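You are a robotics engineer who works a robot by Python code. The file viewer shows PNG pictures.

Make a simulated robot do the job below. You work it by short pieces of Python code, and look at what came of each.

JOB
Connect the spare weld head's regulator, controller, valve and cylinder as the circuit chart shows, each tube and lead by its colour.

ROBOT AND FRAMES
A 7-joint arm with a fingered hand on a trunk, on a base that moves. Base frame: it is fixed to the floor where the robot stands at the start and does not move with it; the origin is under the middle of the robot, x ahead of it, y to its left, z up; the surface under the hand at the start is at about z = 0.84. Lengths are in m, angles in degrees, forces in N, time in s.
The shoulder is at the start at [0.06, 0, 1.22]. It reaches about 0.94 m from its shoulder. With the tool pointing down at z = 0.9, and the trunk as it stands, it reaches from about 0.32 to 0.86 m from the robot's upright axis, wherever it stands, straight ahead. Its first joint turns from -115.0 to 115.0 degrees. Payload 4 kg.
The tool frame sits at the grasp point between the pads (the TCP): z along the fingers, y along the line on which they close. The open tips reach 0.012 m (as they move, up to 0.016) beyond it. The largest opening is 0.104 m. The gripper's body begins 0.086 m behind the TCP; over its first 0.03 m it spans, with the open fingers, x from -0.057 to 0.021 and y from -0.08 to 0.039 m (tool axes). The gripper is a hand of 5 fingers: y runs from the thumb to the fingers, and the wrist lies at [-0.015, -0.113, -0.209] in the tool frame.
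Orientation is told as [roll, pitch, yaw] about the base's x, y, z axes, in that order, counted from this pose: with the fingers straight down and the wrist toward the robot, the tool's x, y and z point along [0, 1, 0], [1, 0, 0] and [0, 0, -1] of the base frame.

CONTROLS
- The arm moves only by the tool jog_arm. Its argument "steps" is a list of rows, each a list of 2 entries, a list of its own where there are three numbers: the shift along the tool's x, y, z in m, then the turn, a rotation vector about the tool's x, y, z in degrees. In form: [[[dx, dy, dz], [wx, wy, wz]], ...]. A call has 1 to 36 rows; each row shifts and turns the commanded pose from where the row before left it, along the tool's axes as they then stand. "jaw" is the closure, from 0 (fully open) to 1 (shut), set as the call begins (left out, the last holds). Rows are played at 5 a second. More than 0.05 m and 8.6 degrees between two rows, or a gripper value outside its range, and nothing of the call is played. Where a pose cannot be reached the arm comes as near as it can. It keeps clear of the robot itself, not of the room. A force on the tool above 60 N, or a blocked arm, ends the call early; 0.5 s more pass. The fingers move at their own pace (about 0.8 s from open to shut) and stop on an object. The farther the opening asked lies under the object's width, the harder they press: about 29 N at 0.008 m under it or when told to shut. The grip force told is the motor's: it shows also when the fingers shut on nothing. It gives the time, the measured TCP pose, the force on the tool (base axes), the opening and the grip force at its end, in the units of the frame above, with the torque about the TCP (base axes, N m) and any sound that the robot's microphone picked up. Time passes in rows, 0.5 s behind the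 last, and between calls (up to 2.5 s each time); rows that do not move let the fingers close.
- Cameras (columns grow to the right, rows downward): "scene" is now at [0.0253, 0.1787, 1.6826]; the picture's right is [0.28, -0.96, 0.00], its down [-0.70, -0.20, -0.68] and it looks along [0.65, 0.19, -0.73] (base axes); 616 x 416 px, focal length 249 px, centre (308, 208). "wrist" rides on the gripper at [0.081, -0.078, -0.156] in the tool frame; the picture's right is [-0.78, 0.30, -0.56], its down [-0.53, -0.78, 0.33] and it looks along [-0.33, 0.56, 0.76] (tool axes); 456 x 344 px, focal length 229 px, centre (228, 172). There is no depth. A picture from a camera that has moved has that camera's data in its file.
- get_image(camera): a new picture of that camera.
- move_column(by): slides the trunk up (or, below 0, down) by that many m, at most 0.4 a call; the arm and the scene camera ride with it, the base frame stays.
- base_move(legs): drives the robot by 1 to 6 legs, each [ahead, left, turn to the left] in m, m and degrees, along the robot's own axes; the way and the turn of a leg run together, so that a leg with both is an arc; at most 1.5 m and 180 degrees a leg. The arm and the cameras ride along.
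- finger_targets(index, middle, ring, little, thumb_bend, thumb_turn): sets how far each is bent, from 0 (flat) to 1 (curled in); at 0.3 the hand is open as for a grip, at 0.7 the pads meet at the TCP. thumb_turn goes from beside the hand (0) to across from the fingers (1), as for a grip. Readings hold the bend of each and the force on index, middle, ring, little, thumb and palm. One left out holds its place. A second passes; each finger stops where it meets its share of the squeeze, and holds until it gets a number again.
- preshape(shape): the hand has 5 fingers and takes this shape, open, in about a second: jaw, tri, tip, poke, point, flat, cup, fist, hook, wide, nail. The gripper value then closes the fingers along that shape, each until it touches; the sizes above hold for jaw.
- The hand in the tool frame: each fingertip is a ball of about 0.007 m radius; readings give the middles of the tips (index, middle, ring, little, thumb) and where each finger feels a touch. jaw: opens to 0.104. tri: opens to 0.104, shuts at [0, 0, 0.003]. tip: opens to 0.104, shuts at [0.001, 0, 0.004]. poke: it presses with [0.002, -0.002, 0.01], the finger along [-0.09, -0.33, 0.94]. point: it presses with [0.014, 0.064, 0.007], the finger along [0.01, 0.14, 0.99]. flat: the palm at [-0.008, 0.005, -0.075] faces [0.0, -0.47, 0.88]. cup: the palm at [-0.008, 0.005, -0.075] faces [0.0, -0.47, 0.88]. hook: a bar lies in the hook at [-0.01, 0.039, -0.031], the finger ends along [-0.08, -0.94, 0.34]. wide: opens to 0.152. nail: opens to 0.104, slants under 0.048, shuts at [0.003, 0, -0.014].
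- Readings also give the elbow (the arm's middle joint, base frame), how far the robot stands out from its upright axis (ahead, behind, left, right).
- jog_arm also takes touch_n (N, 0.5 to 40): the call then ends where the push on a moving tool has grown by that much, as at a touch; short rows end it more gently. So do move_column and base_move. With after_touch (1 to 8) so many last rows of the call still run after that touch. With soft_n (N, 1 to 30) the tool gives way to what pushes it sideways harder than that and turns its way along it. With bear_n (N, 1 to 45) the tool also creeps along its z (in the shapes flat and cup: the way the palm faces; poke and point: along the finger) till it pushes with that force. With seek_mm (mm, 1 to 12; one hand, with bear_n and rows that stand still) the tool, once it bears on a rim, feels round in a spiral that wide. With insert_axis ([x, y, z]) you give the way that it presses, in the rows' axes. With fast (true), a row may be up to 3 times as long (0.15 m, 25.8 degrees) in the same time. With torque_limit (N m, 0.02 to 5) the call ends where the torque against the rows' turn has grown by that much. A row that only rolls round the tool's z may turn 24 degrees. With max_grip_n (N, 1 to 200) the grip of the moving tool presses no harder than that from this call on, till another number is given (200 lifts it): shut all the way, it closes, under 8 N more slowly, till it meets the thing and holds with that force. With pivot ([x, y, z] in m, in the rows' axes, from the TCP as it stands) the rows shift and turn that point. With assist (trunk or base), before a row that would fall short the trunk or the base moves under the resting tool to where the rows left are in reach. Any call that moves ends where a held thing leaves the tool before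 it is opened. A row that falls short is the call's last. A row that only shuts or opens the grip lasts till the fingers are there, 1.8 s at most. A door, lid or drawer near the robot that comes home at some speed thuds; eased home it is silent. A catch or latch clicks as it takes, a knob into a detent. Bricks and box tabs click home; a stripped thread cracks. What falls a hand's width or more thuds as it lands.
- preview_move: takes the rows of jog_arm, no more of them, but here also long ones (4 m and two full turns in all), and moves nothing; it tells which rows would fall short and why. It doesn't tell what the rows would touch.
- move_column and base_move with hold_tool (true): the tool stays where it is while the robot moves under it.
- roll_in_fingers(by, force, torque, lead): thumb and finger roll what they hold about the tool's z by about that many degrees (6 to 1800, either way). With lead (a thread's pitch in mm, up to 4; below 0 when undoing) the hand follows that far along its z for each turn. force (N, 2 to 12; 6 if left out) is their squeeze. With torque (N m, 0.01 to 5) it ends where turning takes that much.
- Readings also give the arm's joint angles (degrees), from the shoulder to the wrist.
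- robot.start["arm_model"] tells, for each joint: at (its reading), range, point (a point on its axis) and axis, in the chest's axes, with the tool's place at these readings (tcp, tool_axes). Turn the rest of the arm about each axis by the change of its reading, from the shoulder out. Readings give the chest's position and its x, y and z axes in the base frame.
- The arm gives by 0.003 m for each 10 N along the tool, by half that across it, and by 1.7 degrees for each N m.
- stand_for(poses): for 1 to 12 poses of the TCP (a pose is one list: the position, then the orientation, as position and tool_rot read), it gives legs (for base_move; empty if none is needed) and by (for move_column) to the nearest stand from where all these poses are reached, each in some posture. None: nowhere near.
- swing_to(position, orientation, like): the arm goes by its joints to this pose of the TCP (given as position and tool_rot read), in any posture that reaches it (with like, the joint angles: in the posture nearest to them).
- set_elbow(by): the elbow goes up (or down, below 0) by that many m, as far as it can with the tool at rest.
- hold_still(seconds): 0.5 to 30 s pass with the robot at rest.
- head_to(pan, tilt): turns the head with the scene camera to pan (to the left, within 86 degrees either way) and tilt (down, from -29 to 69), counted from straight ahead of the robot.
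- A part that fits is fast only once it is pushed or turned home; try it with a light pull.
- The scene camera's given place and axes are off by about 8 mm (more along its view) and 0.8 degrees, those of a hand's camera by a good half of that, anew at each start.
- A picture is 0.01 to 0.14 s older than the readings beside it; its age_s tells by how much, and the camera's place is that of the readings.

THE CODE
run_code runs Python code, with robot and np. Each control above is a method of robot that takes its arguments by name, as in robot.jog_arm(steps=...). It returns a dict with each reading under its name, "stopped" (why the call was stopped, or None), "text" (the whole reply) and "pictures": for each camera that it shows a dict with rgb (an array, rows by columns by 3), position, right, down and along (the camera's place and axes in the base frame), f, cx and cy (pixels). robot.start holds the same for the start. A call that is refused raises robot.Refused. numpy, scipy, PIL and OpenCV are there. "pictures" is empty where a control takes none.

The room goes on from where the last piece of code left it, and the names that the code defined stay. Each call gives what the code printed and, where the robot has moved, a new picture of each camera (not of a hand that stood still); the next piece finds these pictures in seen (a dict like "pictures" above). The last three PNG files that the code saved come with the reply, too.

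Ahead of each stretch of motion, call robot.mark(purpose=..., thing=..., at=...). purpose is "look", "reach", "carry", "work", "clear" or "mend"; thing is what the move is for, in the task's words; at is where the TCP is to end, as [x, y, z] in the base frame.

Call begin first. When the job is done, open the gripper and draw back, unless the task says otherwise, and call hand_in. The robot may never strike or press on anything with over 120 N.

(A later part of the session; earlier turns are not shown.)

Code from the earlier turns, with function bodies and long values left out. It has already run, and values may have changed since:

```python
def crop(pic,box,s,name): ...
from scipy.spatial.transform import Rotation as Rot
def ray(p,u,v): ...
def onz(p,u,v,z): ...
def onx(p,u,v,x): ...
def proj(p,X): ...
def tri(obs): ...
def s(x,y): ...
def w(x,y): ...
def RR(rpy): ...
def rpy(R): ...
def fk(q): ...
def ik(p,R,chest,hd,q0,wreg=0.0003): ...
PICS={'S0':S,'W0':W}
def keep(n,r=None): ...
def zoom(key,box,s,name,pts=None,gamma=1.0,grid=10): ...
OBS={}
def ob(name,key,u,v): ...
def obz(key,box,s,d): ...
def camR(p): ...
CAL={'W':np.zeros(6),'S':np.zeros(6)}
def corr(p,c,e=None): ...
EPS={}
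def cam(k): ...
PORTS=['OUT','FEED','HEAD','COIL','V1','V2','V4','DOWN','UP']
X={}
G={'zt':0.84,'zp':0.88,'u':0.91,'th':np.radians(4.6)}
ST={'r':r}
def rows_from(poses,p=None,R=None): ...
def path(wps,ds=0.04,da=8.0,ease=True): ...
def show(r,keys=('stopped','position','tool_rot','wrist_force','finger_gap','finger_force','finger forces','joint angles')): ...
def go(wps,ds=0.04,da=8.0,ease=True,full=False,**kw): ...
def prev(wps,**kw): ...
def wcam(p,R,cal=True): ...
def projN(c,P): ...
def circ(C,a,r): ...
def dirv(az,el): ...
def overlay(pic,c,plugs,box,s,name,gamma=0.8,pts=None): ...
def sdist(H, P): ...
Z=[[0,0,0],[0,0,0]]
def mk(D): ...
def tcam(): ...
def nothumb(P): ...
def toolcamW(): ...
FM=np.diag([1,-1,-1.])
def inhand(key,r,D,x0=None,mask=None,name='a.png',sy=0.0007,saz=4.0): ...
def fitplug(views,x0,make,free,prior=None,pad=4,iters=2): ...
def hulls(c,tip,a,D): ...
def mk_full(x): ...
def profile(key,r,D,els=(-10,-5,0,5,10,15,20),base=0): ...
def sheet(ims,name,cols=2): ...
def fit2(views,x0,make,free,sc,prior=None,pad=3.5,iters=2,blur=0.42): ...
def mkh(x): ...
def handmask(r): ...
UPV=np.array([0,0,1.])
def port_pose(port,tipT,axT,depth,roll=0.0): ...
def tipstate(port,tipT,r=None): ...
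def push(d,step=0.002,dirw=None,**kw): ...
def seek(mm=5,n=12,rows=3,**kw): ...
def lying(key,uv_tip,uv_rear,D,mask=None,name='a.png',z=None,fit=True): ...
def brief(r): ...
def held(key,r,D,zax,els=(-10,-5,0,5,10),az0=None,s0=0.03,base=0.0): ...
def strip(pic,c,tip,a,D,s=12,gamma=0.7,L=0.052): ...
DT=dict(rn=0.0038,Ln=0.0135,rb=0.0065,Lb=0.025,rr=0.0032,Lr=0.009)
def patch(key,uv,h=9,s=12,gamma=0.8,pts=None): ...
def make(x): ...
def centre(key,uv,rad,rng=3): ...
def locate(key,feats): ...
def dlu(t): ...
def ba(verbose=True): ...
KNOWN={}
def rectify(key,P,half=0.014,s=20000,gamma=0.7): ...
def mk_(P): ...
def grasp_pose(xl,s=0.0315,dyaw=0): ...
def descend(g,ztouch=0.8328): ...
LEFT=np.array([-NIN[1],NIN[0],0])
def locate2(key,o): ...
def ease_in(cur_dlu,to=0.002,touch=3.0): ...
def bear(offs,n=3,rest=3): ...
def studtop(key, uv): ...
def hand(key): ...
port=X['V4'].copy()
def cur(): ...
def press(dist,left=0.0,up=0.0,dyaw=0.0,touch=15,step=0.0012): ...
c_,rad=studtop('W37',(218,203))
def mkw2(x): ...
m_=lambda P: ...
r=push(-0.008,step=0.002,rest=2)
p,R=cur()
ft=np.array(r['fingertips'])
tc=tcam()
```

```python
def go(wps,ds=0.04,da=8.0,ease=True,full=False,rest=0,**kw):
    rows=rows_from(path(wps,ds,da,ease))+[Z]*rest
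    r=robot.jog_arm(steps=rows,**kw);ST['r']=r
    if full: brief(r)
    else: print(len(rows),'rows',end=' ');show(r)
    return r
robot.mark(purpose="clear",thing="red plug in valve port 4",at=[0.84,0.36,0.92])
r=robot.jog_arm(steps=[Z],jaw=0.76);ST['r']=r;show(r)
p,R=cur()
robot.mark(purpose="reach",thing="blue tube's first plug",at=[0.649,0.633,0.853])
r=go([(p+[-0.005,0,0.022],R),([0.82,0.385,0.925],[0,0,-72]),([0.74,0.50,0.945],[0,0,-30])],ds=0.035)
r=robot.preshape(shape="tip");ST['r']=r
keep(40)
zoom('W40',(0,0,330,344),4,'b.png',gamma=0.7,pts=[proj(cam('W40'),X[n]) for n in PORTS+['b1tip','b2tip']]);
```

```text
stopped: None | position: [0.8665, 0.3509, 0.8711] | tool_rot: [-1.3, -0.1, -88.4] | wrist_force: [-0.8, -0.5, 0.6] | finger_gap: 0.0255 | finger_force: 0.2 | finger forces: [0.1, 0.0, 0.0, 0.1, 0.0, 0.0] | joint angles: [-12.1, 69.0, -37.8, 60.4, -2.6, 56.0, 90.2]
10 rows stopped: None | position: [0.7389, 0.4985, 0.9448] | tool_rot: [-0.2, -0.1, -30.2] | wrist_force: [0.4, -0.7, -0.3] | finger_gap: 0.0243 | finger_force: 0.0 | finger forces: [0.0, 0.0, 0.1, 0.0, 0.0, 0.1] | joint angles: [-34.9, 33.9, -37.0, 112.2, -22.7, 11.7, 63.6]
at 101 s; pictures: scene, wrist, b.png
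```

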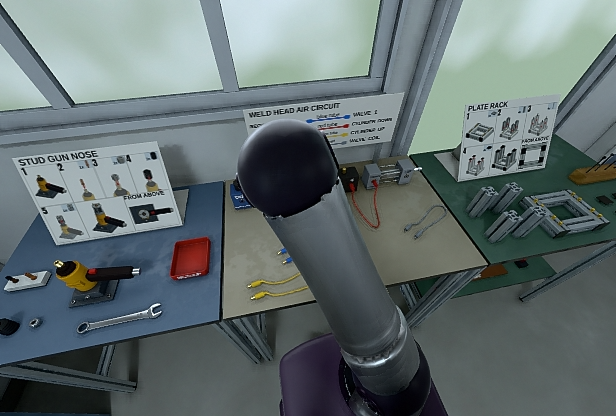

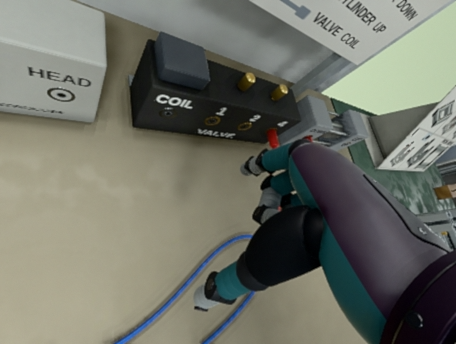

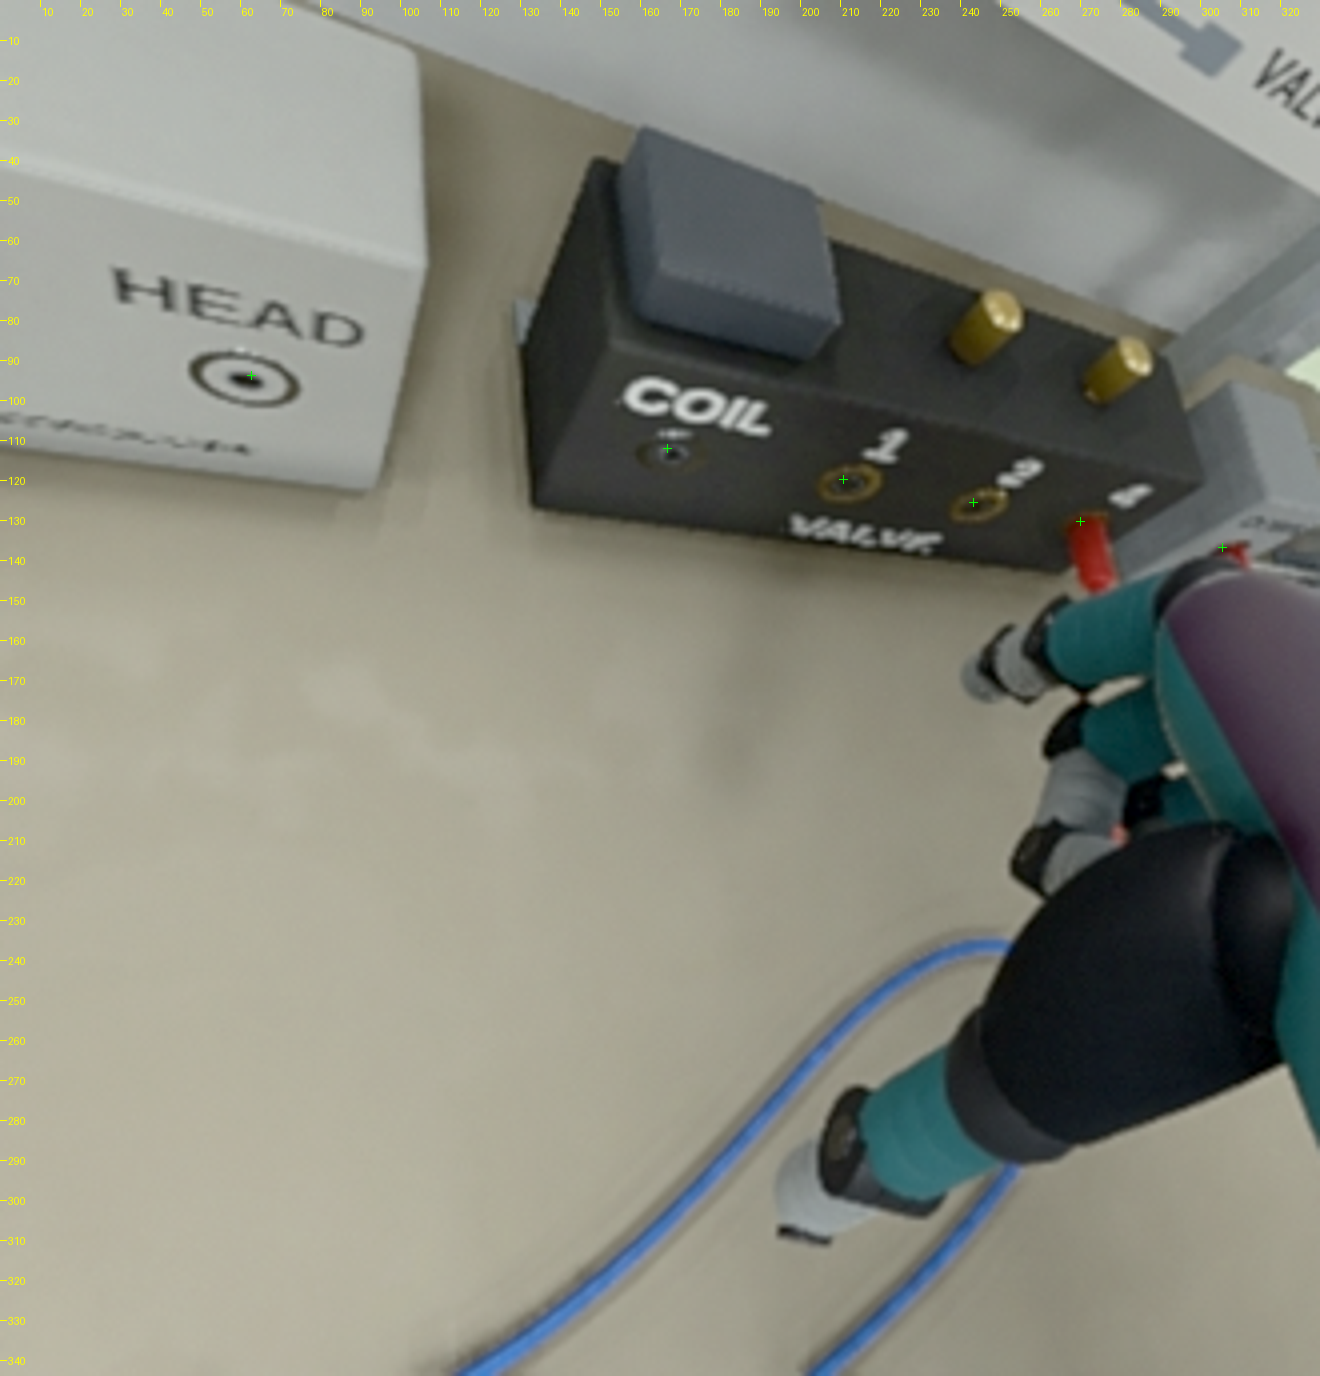

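```python
ims=[]
for n,uv,rad in(('HEAD',(61.3,94.8),5),('COIL',(167.5,113.7),3),('V1',(212.3,121),4),('V2',(244.7,126.3),4)):
    ob(n,'W40',*uv);ims.append(patch('W40',uv,h=16,s=12,pts=[uv],gamma=0.6))
ob('br1','W40',250.3,77.6);ob('br2','W40',283.7,89)
sheet(ims,'b.png',4)
az=np.degrees(np.arctan2(*(X['b1tip']-X['b1rear'])[[1,0]]));xl=np.r_[X['b1tip'],az,0];print(xl)
def grasp_pose(xl,s=0.0315,dyaw=0,px=0.003,py=-0.0005):
    yaw=xl[3]-90+dyaw;R=RR([0,0,yaw]);g=xl[:3]-dirv(xl[3],0)*s-R@np.array([px,py,0]);return g,yaw
g,yw=grasp_pose(xl,s=0.033,px=0,py=0)
r=go([([0.675,0.60,0.915],[0,0,8]),([g[0],g[1],0.88],[0,0,yw])],ds=0.03,jaw=0.75,rest=1)
keep(41,r)
overlay(PICS['W41'],cam('W41'),[mk(DT)(xl)],(140,170,290,300),7,'a.png');
```

```text
[  0.6369   0.6624   0.8468 111.415    0.    ]
9 rows stopped: None | position: [0.6499, 0.6317, 0.8808] | tool_rot: [0.2, -0.2, 21.3] | wrist_force: [0.2, 1.2, -0.1] | finger_gap: 0.0247 | finger_force: 0.1 | finger forces: [0.0, 0.0, 0.0, 0.1, 0.1, 0.0] | joint angles: [-36.4, 35.0, -26.5, 126.4, -39.8, -21.6, 44.9]
at 104 s; pictures: scene, wrist, b.png, a.png
```

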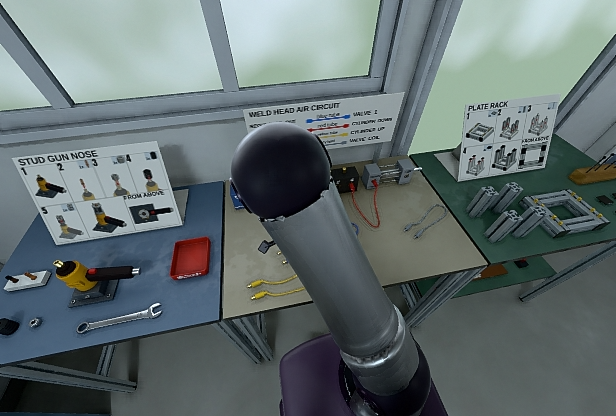

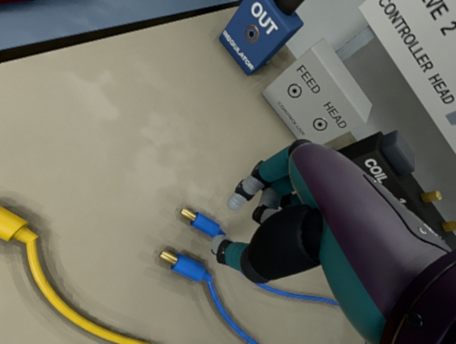

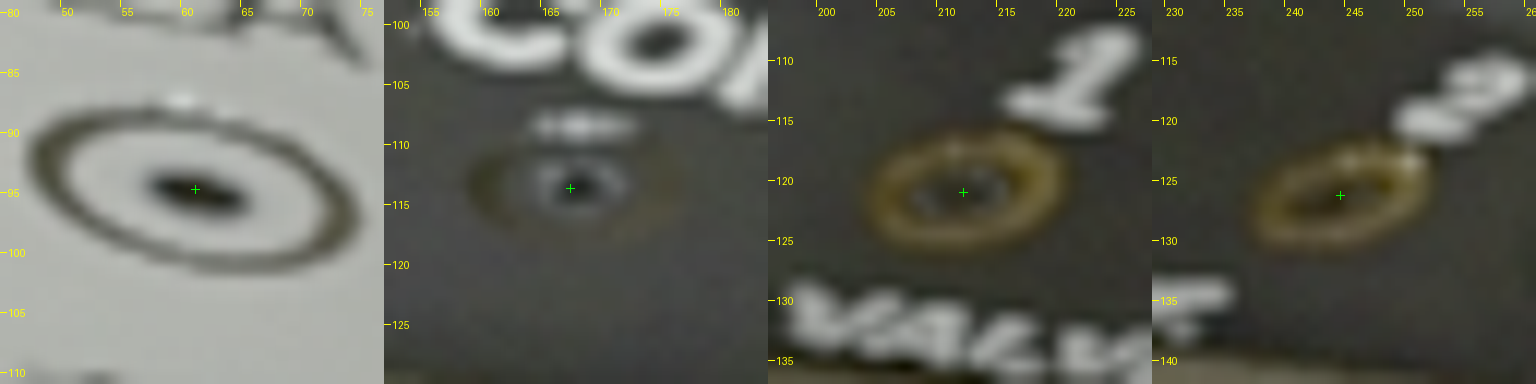

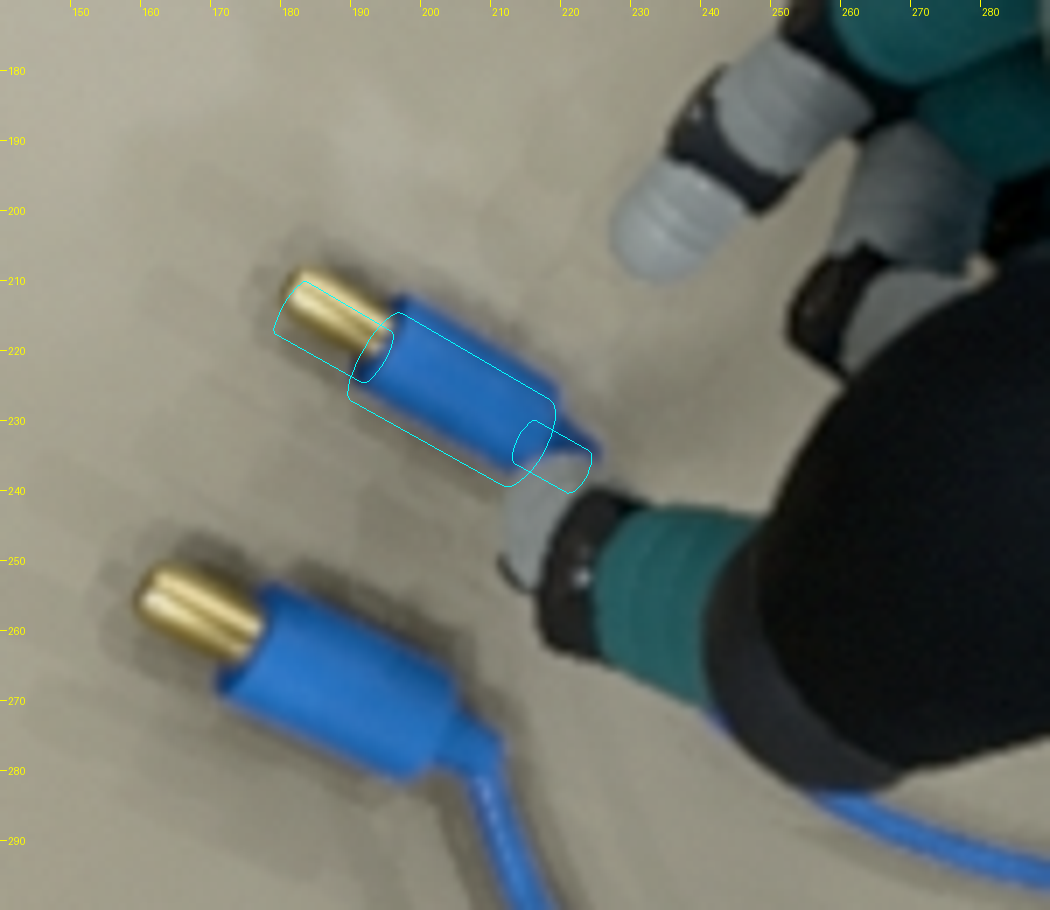

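```python
ims=[]
for n,uv,rad in(('OUT',(251.5,34),4),('FEED',(294.5,91),7),('HEAD',(320,124.5),7)):
    c_,q=centre('W41',uv,rad,rng=2);ob(n,'W41',*c_);print(n,c_,q,proj(cam('W41'),X[n]));ims.append(patch('W41',c_,h=16,s=12,pts=[c_],gamma=0.7))
sheet(ims,'b.png',4)
ob('HEAD','W40',61.4,95.2);ob('COIL','W40',168.0,113.6)
nth=lambda P:np.hypot(P[:,0]-221,P[:,1]-244)>11.5
for n,t,rr_ in(('b1',(182,211.5),(224,236)),('b2',(162,253.5),(210,277))):
    xx=lying('W41',t,rr_,DT,mask=nth);ob(n+'tip','W41',*proj(cam('W41'),xx[:3]+0.0008*dirv(xx[3],0)))
KNOWN['V4']=(np.array([0.8866,0.3562,0.8853]),np.array([0.001,0.0008,0.0006]))
ba(PORTS+['b1tip','b2tip'])
xl=lying('W41',(182,211.5),(224,236),DT,mask=nth)
g,yw=grasp_pose(xl,s=0.0325,px=0,py=0);print(g,yw,cur()[0])
```

```text
OUT [251.5    34.125] 0.9729697189971412 [251.6305  37.2614]
FEED [294.625  91.   ] 0.9720273632797514 [294.1632  93.7702]
HEAD [320.  124.5] 0.940122392867699 [319.4552 126.77  ]
clicked [  0.6387   0.6638   0.847  111.0736   0.    ] len 0.0491
fit [  0.6391   0.6638   0.847  110.6407   0.    ] 122
clicked [  0.602    0.6494   0.847  111.3194   0.    ] len 0.0489
fit [  0.6013   0.6492   0.847  110.9047   0.    ] 211
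cost 52.1 W [-3.2771 -6.2673 -3.6742] [ 0.1594 -0.1983 -0.4216] sd [0.5287 0.5894 0.7309]
[0.885  0.9081 0.0671] 3.844325297226788 sd [0.0004 0.0009 0.0022] tool [array([ 1.4, -0.5]), array([ 0.7, -0.5]), array([ 0.6, -0.4]), array([ 0.4, -0.5]), array([ 0.7, -0. ])]
OUT [0.8578 0.7804 0.8851] [0.9 0.8 0.6] W1[-0.5 -0.1] S1[0.3 0.2] S0[-0.3  0.3] W2[-0.   0.1] W41[0.2 0.1]
FEED [0.8639 0.6855 0.8849] [0.8 0.7 0.6] W1[-0.  -0.2] S0[-0.9 -0.1] W2[ 0.2 -0.1] W41[-0.   0.1]
HEAD [0.8677 0.626  0.885 ] [0.7 0.6 0.6] W1[-0.3 -0.2] S1[ 0.2 -0. ] S0[0.2 0.2] W2[-0.1 -0.1] W40[ 0.3 -0. ] W41[-0.2 -0.2]
COIL [0.8748 0.5264 0.8848] [0.6 0.5 0.6] W1[0.5 0.5] W0[-0.4  0.2] W3[-0.  -0.1] W40[-0.1 -0.2]
V1 [0.879  0.4662 0.8848] [0.5 0.5 0.6] W1[0.9 0.5] S1[-0.3 -0.1] W0[-0.  -0.3] S0[ 0.5 -0.2] W3[-0.1  0.2] W28[ 0.1 -0. ] W40[-0.2  0. ]
b1tip [0.6374 0.6635 0.8469] [0.7 0.7 0.6] W1[-0.1 -0.4] S1[-0.1 -0.1] S0[0.1 0.2] W2[ 0.  -0.1] W41[-0.1  0.3]
b2tip [0.6001 0.649  0.8467] [0.6 0.7 0.6] W1[ 0.  -0.3] S1[ 0.2 -0.2] S0[0.3 0. ] W2[-0.3  0.1] W41[0.1 0.1]
V2 [0.8825 0.4111 0.8853] [0.5 0.5 0.6] S1[-0.4  0.1] W0[0.  0.2] S0[ 0.1 -0.3] W3[ 0.2 -0. ] W28[-0.2 -0.1] W40[-0.1  0.3]
V4 [0.8863 0.3558 0.8851] [0.5 0.5 0.4] S1[ 0.2 -0. ] W0[-0.2  0. ] S0[-0.6 -0.1] W3[0.1 0.1] W28[-0.1 -0.1]
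DOWN [0.8925 0.2616 0.8847] [0.5 0.5 0.4] S1[-0.2  0.1] W0[-0.  -0.3] W3[ 0.2 -0.7] W8[0.1 0.1] S3[0.1 0. ] S4[ 0.1 -0.2]
UP [0.9018 0.1215 0.8849] [0.7 0.9 0.6] W0[-0.   0.1] W3[0.1 0.1] W8[-0.1 -0.1] S3[-0.1 -0. ] S4[-0.1  0.1]
clicked [  0.6375   0.6629   0.847  110.9484   0.    ] len 0.0488
fit [  0.6378   0.6631   0.847  110.4986   0.    ] 115
[0.6492 0.6326 0.847 ] 20.498611266573064 [0.6499 0.6317 0.8808]
at 104 s; pictures: b.png, a.png
```

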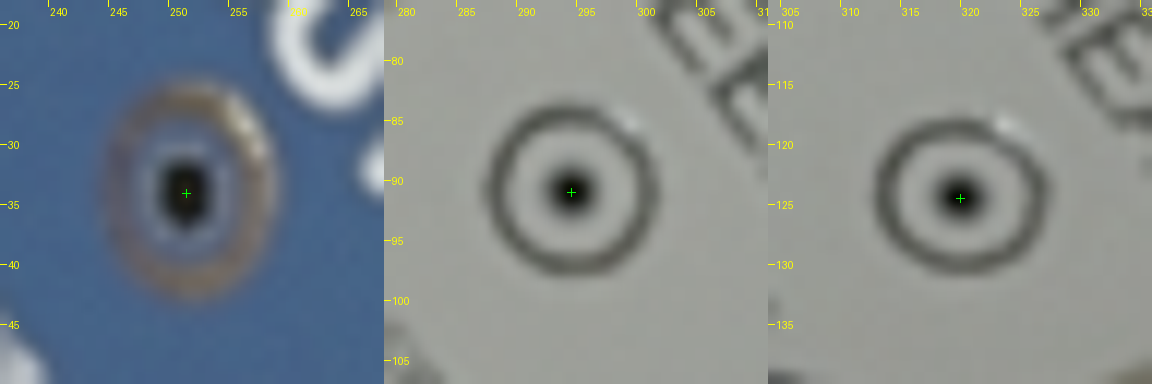

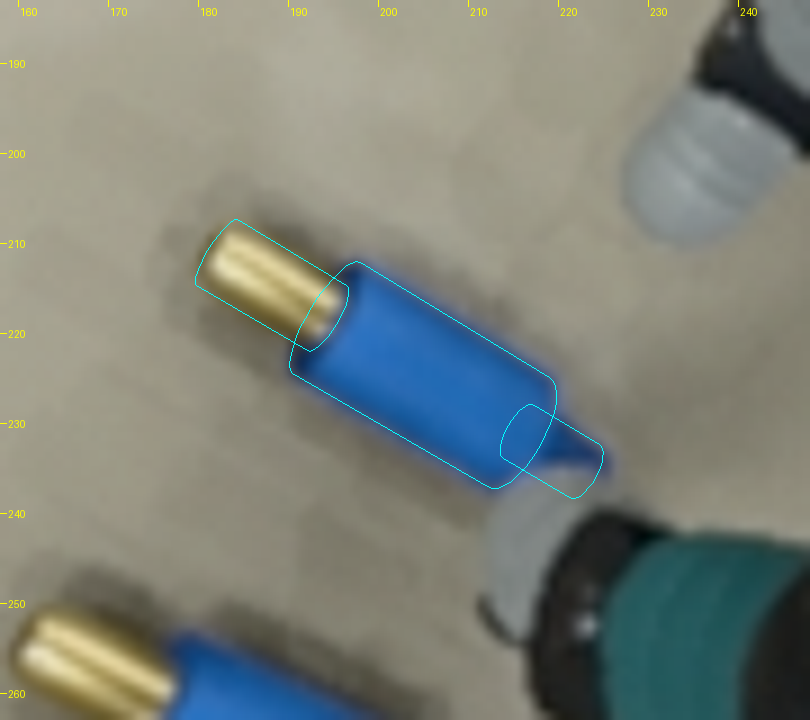

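```python
r=descend(g,ztouch=0.8525);print('off',(cur()[0]-g)[:2])
keep(42,r)
if abs(cur()[0][2]-0.8525)<0.0025:
    r=brief(robot.jog_arm(steps=[Z]*2,jaw=1.0,max_grip_n=7,bear_n=3))
keep(43,r)
sheet([overlay(PICS[k],cam(k),[mk(DT)(xl)],(170,180,270,270),7,None) for k in('W42','W43')],'a.png')
```

```text
time: 106.0
position: [0.6491, 0.6326, 0.8536]
tool_rot: [0.2, -0.1, 21.2]
wrist_force: [0.6, 0.0, 0.0]
wrist_torque: [-0.01, 0.04, 0.01]
finger_gap: 0.0255
finger_force: 0.0
finger forces: [0.0, 0.1, 0.1, 0.0, 0.1, 0.0]
fingertips: [[0.0004, 0.0198, 0.0033], [-0.0086, -0.0039, -0.0465], [-0.0247, -0.0066, -0.0563], [-0.0358, -0.0073, -0.0612], [0.0005, -0.0214, 0.0033]]
stopped in row 9: the force on the tool changed by as much as was asked; the commanded pose now lies on the row's line, as far along as the tool got
off [-0.0001 -0.    ]
time: 108.1
position: [0.6488, 0.6327, 0.8534]
tool_rot: [0.2, -0.2, 21.2]
wrist_force: [-0.5, -0.1, 2.7]
mean force: [0.06, -0.56, 2.88]
wrist_torque: [0.02, -0.04, -0.03]
finger_gap: 0.0092
finger_force: 6.9
finger forces: [6.6, 0.0, 0.0, 0.1, 7.0, 0.0]
fingertips: [[0.0006, 0.0125, 0.0043], [-0.0084, -0.0031, -0.0566], [-0.0247, -0.006, -0.0639], [-0.036, -0.0061, -0.0689], [-0.0005, -0.0115, 0.0029]]
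touch: [[0.0009, 0.0078, 0.0058], -, -, -, [0.0003, -0.0065, 0.0054]]
at 108 s; pictures: scene, wrist, a.png
```

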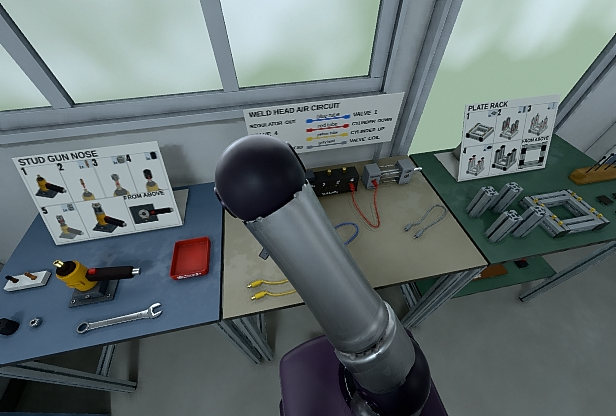

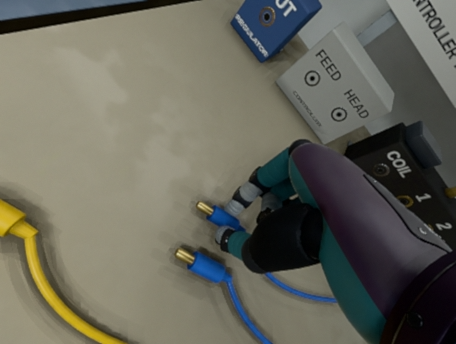

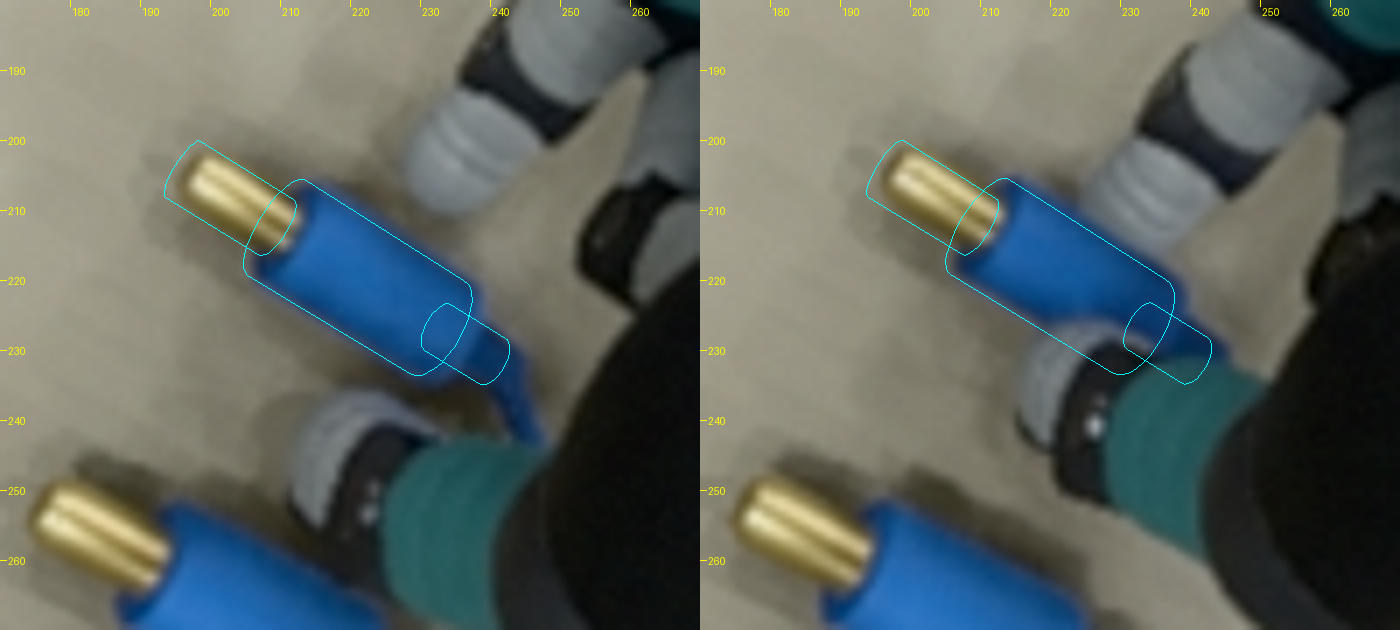

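```python
NIN=np.array([np.cos(G['th']),np.sin(G['th']),0]);LEFT=np.array([-NIN[1],NIN[0],0])
def carry(wps,grip=12,ds=0.03,da=7,rest=3):
    p,R=cur();pre=rows_from([(p+[0,0,0.008],R),(p+[0,0,0.016],R)])
    ST['r']=dict(position=p+[0,0,0.0175],tool_rot=rpy(R))
    rows=pre+rows_from(path(wps,ds=ds,da=da))+[Z]*rest
    return brief(robot.jog_arm(steps=rows,max_grip_n=grip))
port=X['V1'].copy();port[2]=0.885
tipT=FM@np.array([0.032,0.001,-0.0065]);axT=FM@dirv(0,0)
p1,R1=port_pose(port,tipT,axT,-0.03)
robot.mark(purpose="carry",thing="blue tube's first plug to valve port 1",at=[float(a) for a in p1])
r=carry([([0.675,0.60,0.90],[0,0,-2]),([0.755,0.49,0.905],[0,0,-62]),(p1,R1)]);tipstate(port,tipT)
keep(44,r)
o=held('W44',r,DT,-0.0065,els=(-4,0,4,8))
sheet([strip(PICS['W44'],toolcamW(),*o[e],DT,s=10) for e in o],'a.png')
```

```text
time: 112.6
position: [0.8165, 0.4618, 0.8879]
tool_rot: [0.0, -0.1, -85.9]
wrist_force: [-0.4, -0.7, -0.8]
mean force: [-0.1, -0.09, 0.05]
wrist_torque: [0.01, 0.0, -0.02]
finger_gap: 0.0095
finger_force: 11.8
finger forces: [10.9, 0.0, 0.0, 0.0, 10.8, 0.1]
fingertips: [[0.0021, 0.0117, 0.0044], [-0.0077, -0.0019, -0.0588], [-0.0249, -0.0049, -0.0648], [-0.0369, -0.0051, -0.0699], [0.0021, -0.0112, 0.0038]]
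touch: [[0.0016, 0.0084, 0.0036], -, -, -, [0.0024, -0.0061, 0.0048]]
tip depth/left/up mm [-30.7   0.9  -3.6] force in/left/up [-0.1 -0.1  0. ]
mid [ 0.0021 -0.0003 -0.0041] az of pinch -0.0 touch [[0.0016, 0.0084, 0.0036], None, None, None, [0.0024, -0.0061, 0.0048]]
[ 0.029  -0.0011 -0.0065 -2.5168 -4.    ] [ 0.031  -0.0024 -0.0085] 311
[ 0.0296 -0.0012 -0.0065 -0.4264  0.    ] [ 0.0317 -0.0014 -0.0065] 293
[ 0.0303 -0.0012 -0.0065  1.6828  4.    ] [ 0.0323 -0.0004 -0.0044] 285
[ 0.0312 -0.0014 -0.0065  4.1761  8.    ] [ 0.0329  0.0008 -0.0022] 292
at 113 s; pictures: scene, wrist, a.png
```

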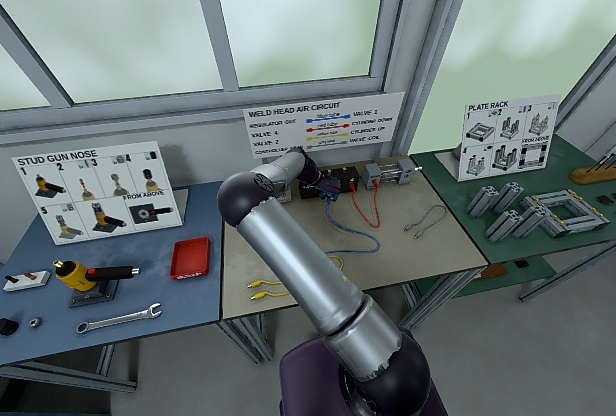

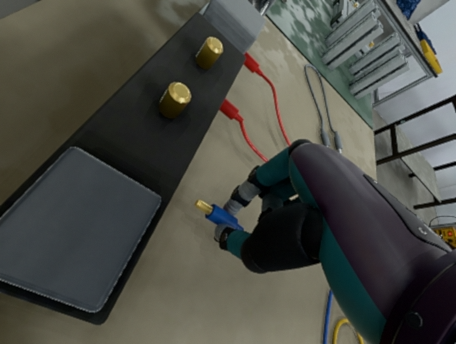

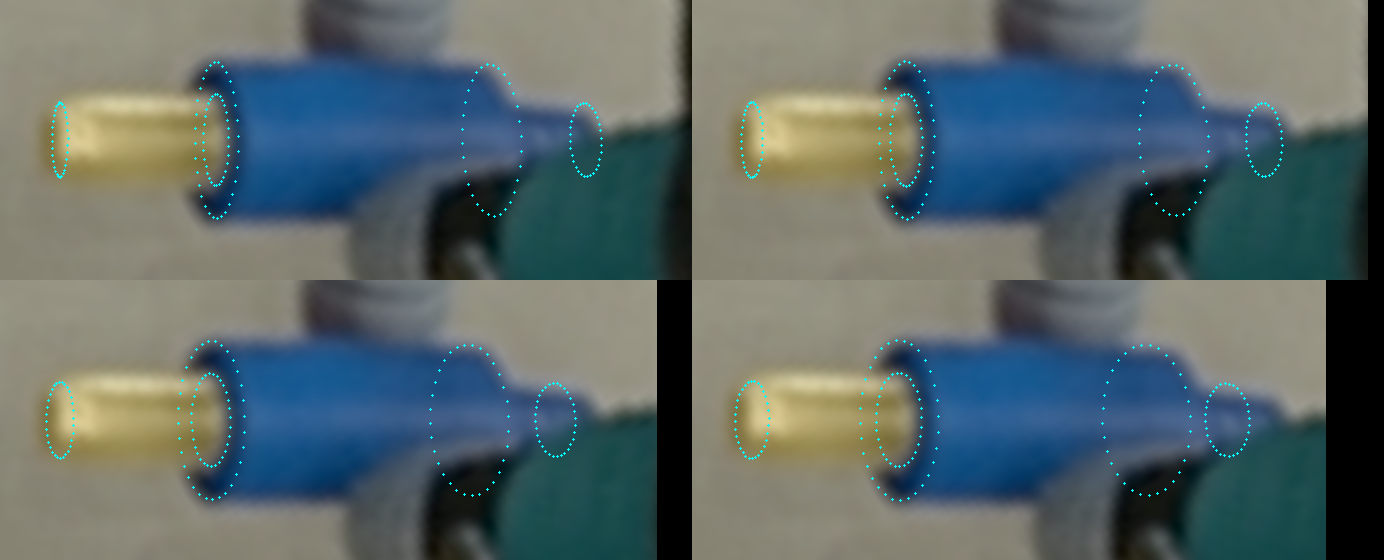

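```python
r43=dict(fingertips=[[0.0006,0.0125,0.0043],0,0,0,[-0.0005,-0.0115,0.0029]]);r43['fingertips']=[r43['fingertips'][0]]*4+[r43['fingertips'][4]]
o3=held('W43',r43,DT,-0.0067,els=(0,));o4=held('W44',r,DT,-0.0067,els=(0,))
sheet([overlay(PICS[k],toolcamW(),[(*o3[0],DT)],(185,185,255,255),10,None) for k in('W43','W44')],'a.png')
print(cur()[0],[corr(PICS[k],np.zeros(6))['position'] for k in('W42','W43')],hand('W42')[0],hand('W43')[0])
for k,n,uv in(('W44','br1',(180,93)),('W44','br2',(213,47))):
    print(n,proj(cam(k),X[n]))
zoom('W44',(150,25,250,125),8,'b.png');
```

```text
mid [ 0.     -0.0005 -0.0036] az of pinch 2.6 touch None
[ 0.0304 -0.0009 -0.0067  0.156   0.    ] [ 0.0305 -0.0008 -0.0067] 192
mid [ 0.0021 -0.0003 -0.0041] az of pinch -0.0 touch [[0.0016, 0.0084, 0.0036], None, None, None, [0.0024, -0.0061, 0.0048]]
[ 0.0295 -0.0013 -0.0067 -0.4131  0.    ] [ 0.0316 -0.0015 -0.0067] 293
[0.8165 0.4618 0.8879] [array([0.5482, 0.6794, 1.0088]), array([0.5477, 0.6795, 1.0086])] [0.6503 0.6329 0.8523] [0.65   0.6331 0.8522]
br1 [178.4911  92.5069]
br2 [213.9626  45.5052]
at 113 s; pictures: a.png, b.png
```

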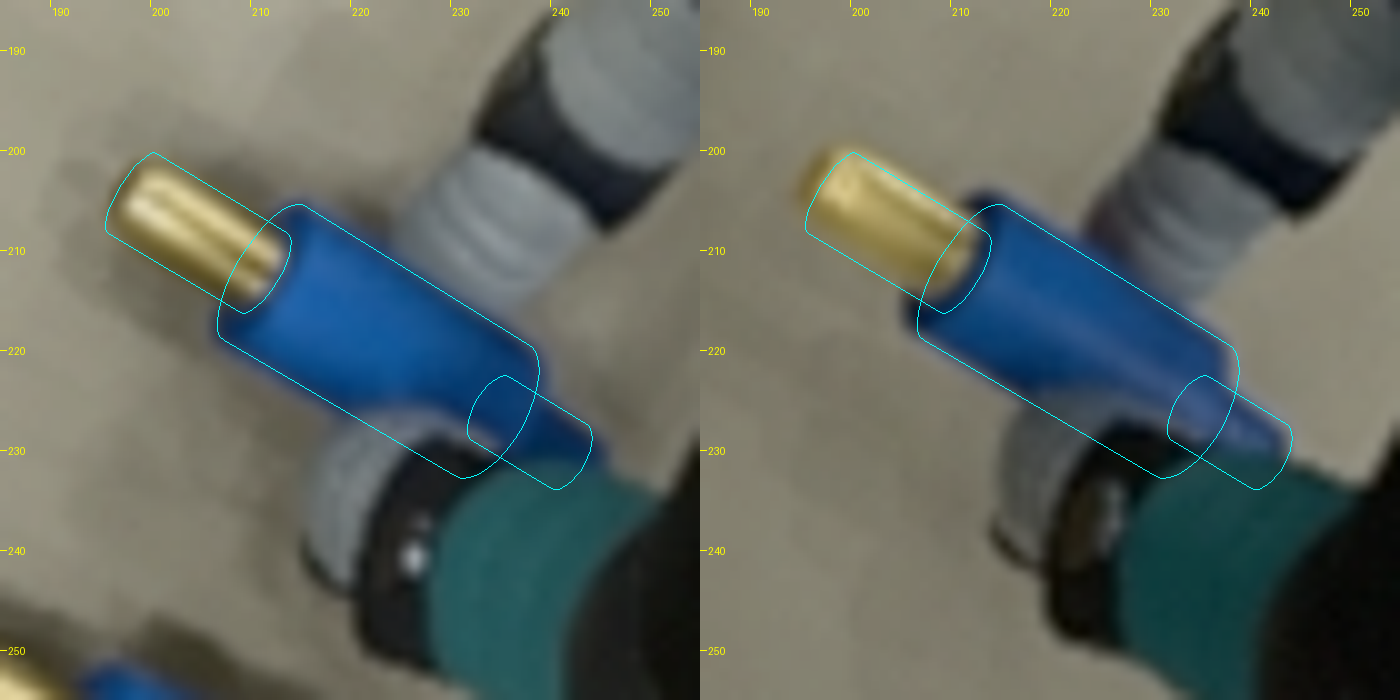

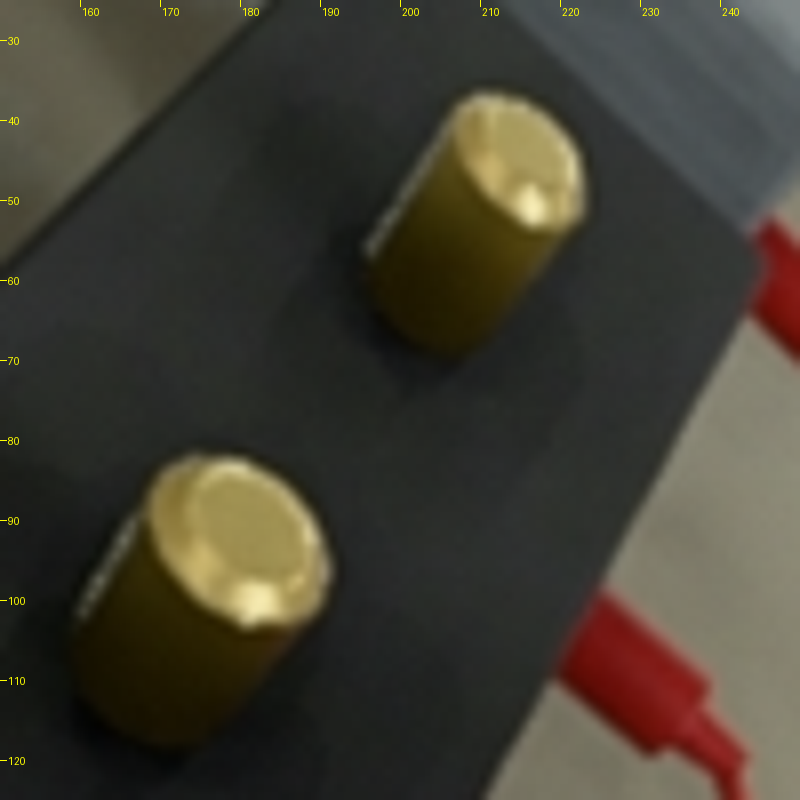

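```python
print(list(r['pictures'].keys()),r['position'],hand('W44')[0],rpy(hand('W44')[1]))
a1=robot.get_image(camera='wrist');print([k for k in a1],a1['pictures']['wrist']['position'],PICS['W44']['position'],seen['wrist']['position'])
```

```text
[] [0.8165, 0.4618, 0.8879] [0.8178 0.4626 0.8889] [ -0.1284  -0.1901 -85.8472]
['stopped', 'text', 'taken', 'pictures'] [0.8934 0.5467 1.0448] [0.8934 0.5467 1.0448] [0.8934 0.5467 1.0448]
at 113 s; pictures: none, as the robot has not moved
```

```python
def keep(n,r=None):
    for c_,k in (('scene','S'),('wrist','W')): PICS[k+str(n)]=robot.get_image(camera=c_)['pictures'][c_]
    ST['r']['key']='W'+str(n)
def cur():
    r=ST['r'];p,R=np.array(r['position'],float),RR(r['tool_rot'])
    if 'key' in r:
        pc,Rc=hand(r['key']);w_=1.0 if r['key'] in EPS else 0.65
        return w_*pc+(1-w_)*p,Rot.from_matrix([Rc,R]).mean(weights=[w_,1-w_+1e-6]).as_matrix()
    return p,R
def carry(wps,grip=12,ds=0.03,da=7,rest=3):
    p,R=cur();pre=rows_from([(p+[0,0,0.008],R),(p+[0,0,0.016],R)])
    ST['r']=dict(position=p+[0,0,0.0145],tool_rot=rpy(R))
    rows=pre+rows_from(path(wps,ds=ds,da=da))+[Z]*rest
    return brief(robot.jog_arm(steps=rows,max_grip_n=grip))
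ST['r']['key']='W44'
def where():
    p,R=cur();d=dlu(p+R@tipT);F=np.array(ST['r'].get('mean force') or ST['r']['wrist_force'])
    print('tip',d,'(reading',dlu(np.array(ST['r']['position'])+RR(ST['r']['tool_rot'])@tipT),') force',np.array([F@NIN,F@LEFT,F[2]]).round(1));return d
for n,uv in(('br1',(179.8,92.6)),('br2',(214.8,45.2))): ob(n,'W44',*uv)
locate2('W44',[(n,OBS[n]['W44'],1.0) for n in('br1','br2')])
tipT=FM@np.array([0.0327,-0.0009,-0.0055]);axT=FM@dirv(0,0.5)
where()
p1,R1=port_pose(port,tipT,axT,-0.008)
r=go([(p1,R1)],ds=0.012,da=4,rest=1)
keep(45);d=where()
c_,rad=studtop('W45',proj(cam('W45'),X['br1']));print(c_,proj(cam('W45'),X['br1']))
c_,rad=studtop('W45',proj(cam('W45'),X['br2']));print(c_,proj(cam('W45'),X['br2']))
overlay(PICS['W45'],toolcamW(),[(FM@tipT,FM@axT,DT)],(180,170,270,260),8,'a.png',pts=[proj(cam('W45'),port)]);
```

```text
W44 shift [ 0.3  0.2 -0.2] [ 0.03 -0.02  0.02] TCP [0.8182 0.4629 0.8886] [ -0.1  -0.2 -85.8] [array([-0.4, -0.2]), array([-0. ,  0.2])]
tip [-28.2   0.1  -1.9] (reading [-29.9  -1.   -2.6] ) force [-0.1 -0.1  0. ]
4 rows stopped: None | position: [0.8373, 0.4635, 0.8907] | tool_rot: [-0.6, 0.4, -86.5] | wrist_force: [-0.1, 0.0, 0.2] | finger_gap: 0.0097 | finger_force: 12.1 | finger forces: [11.2, 0.0, 0.0, 0.0, 11.3, 0.0] | joint angles: [-30.5, 67.5, -49.5, 69.4, 9.8, 58.2, 89.6]
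tip [-9.1 -0.5 -0.4] (reading [-9.2 -0.9 -0.1] ) force [-0.1  0.   0.2]
[207.038  115.7156] [204.6066 115.0629]
[235.6641  64.8179] [233.5927  64.6564]
at 114 s; pictures: scene, wrist, a.png
```

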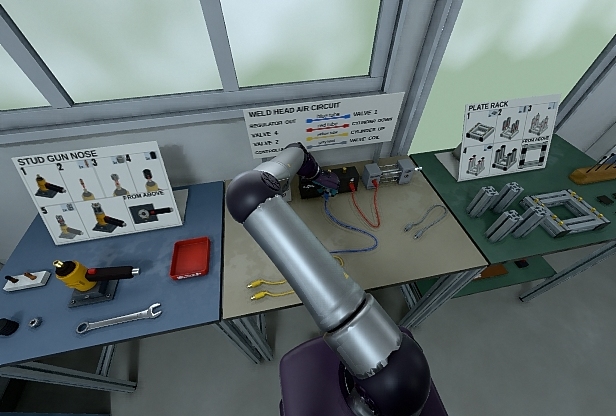

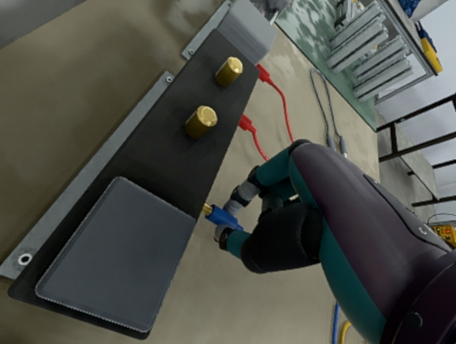

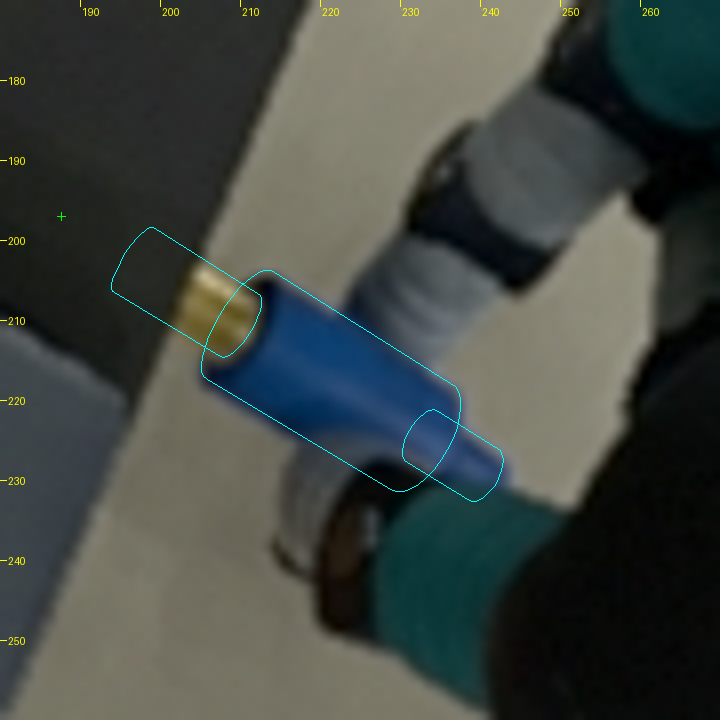

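```python
def loc(key,studs=('br1','br2'),screws=(('sV',3.5),('sL',3))):
    c0=corr(PICS[key],CAL['W']);o=[]
    for n in studs:
        pr=proj(c0,X[n])
        if 20<pr[0]<436 and 20<pr[1]<324: c_,rad=studtop(key,pr);o.append((n,c_,0.8))
    for n,rad in screws:
        pr=proj(c0,X[n])
        if 8<pr[0]<448 and 8<pr[1]<336:
            c_,q=centre(key,pr,rad)
            if q>0.7:o.append((n,c_,0.4))
    print([n for n,_,_ in o],end=' ')
    return locate2(key,o)
loc('W45');tipT=FM@np.array([0.0327,-0.0005,-0.0056]);d=where()
robot.mark(purpose="work",thing="push blue plug into valve port 1",at=[float(a) for a in port_pose(port,tipT,axT,0.012)[0]])
r=ease_in(d,to=0.003,touch=3.5)
keep(46);loc('W46');d=where()
overlay(PICS['W46'],toolcamW(),[(FM@tipT,FM@axT,DT)],(180,170,270,260),8,'a.png',pts=[proj(cam('W46'),port)]);
```

```text
['br1', 'br2'] W45 shift [ 0.9  0.2 -0.5] [ 0.06 -0.06  0.06] TCP [0.8385 0.4644 0.8896] [ -0.5   0.3 -86.3] [array([-0.4, -0.3]), array([-0.3,  0.2])]
tip [-7.9  0.4 -1.3] (reading [-9.1 -0.5 -0.2] ) force [-0.1  0.   0.2]
time: 116.1
position: [0.8471, 0.4633, 0.891]
tool_rot: [-0.6, 0.4, -86.5]
wrist_force: [-0.7, 0.2, -0.4]
mean force: [-1.76, -0.11, 0.03]
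wrist_torque: [0.04, -0.02, -0.01]
finger_gap: 0.0097
finger_force: 11.6
finger forces: [11.3, 0.1, 0.0, 0.0, 11.2, 0.0]
fingertips: [[0.002, 0.0106, 0.0036], [-0.0077, -0.0019, -0.0588], [-0.0249, -0.0049, -0.0648], [-0.0369, -0.0051, -0.0699], [0.0008, -0.0112, 0.0025]]
touch: [[0.0021, 0.0074, 0.0043], -, -, -, [0.0018, -0.0064, 0.0041]]
['br1', 'br2', 'sL'] W46 shift [-0.3  1.2  0.4] [-0.1  -0.39  0.44] TCP [0.8507 0.4641 0.891 ] [ -0.2   0.2 -85.9] [array([1.1, 1.5]), array([1.3, 2.5]), array([-1.1, -1.5])]
tip [ 4.3 -0.5  0.3] (reading [ 0.6 -1.4  0.1] ) force [-1.8  0.   0. ]
at 116 s; pictures: scene, wrist, a.png
```

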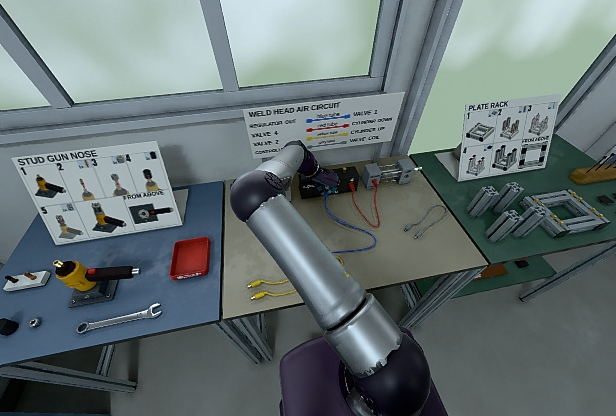

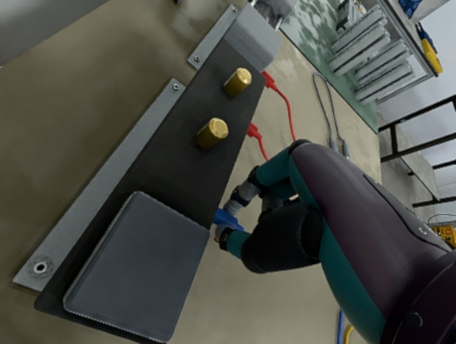

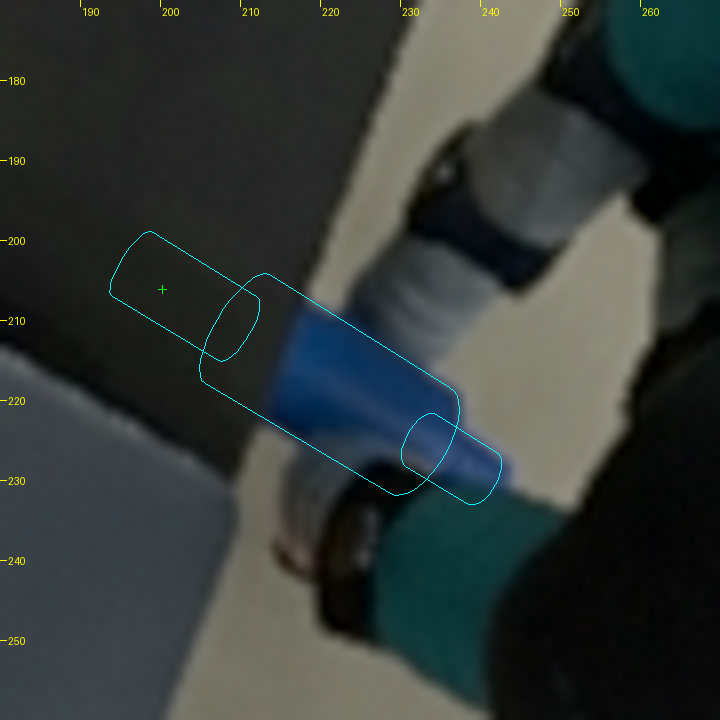

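```python
EPS.pop('W46');print(dlu(hand('W46')[0]+hand('W46')[1]@tipT))
loc('W46',screws=());d=where()
zoom('W46',(165,0,275,110),8,'a.png',pts=[proj(cam('W46'),X[n]) for n in('sV','sL','br2')]);
zoom('S46',(305,165,365,210),14,'b.png',gamma=0.7,pts=[proj(cam('S46'),port)]);
```

```text
[ 2.8 -1.   0.1]
['br1', 'br2'] W46 shift [-0.1  0.2 -0.3] [ 0.04  0.   -0.02] TCP [0.8491 0.4642 0.8907] [ -0.6   0.4 -86.4] [array([-0.2, -0. ]), array([0.1, 0.3])]
tip [ 2.6 -0.6 -0.3] (reading [ 0.6 -1.4  0.1] ) force [-1.8  0.   0. ]
at 116 s; pictures: a.png, b.png
```

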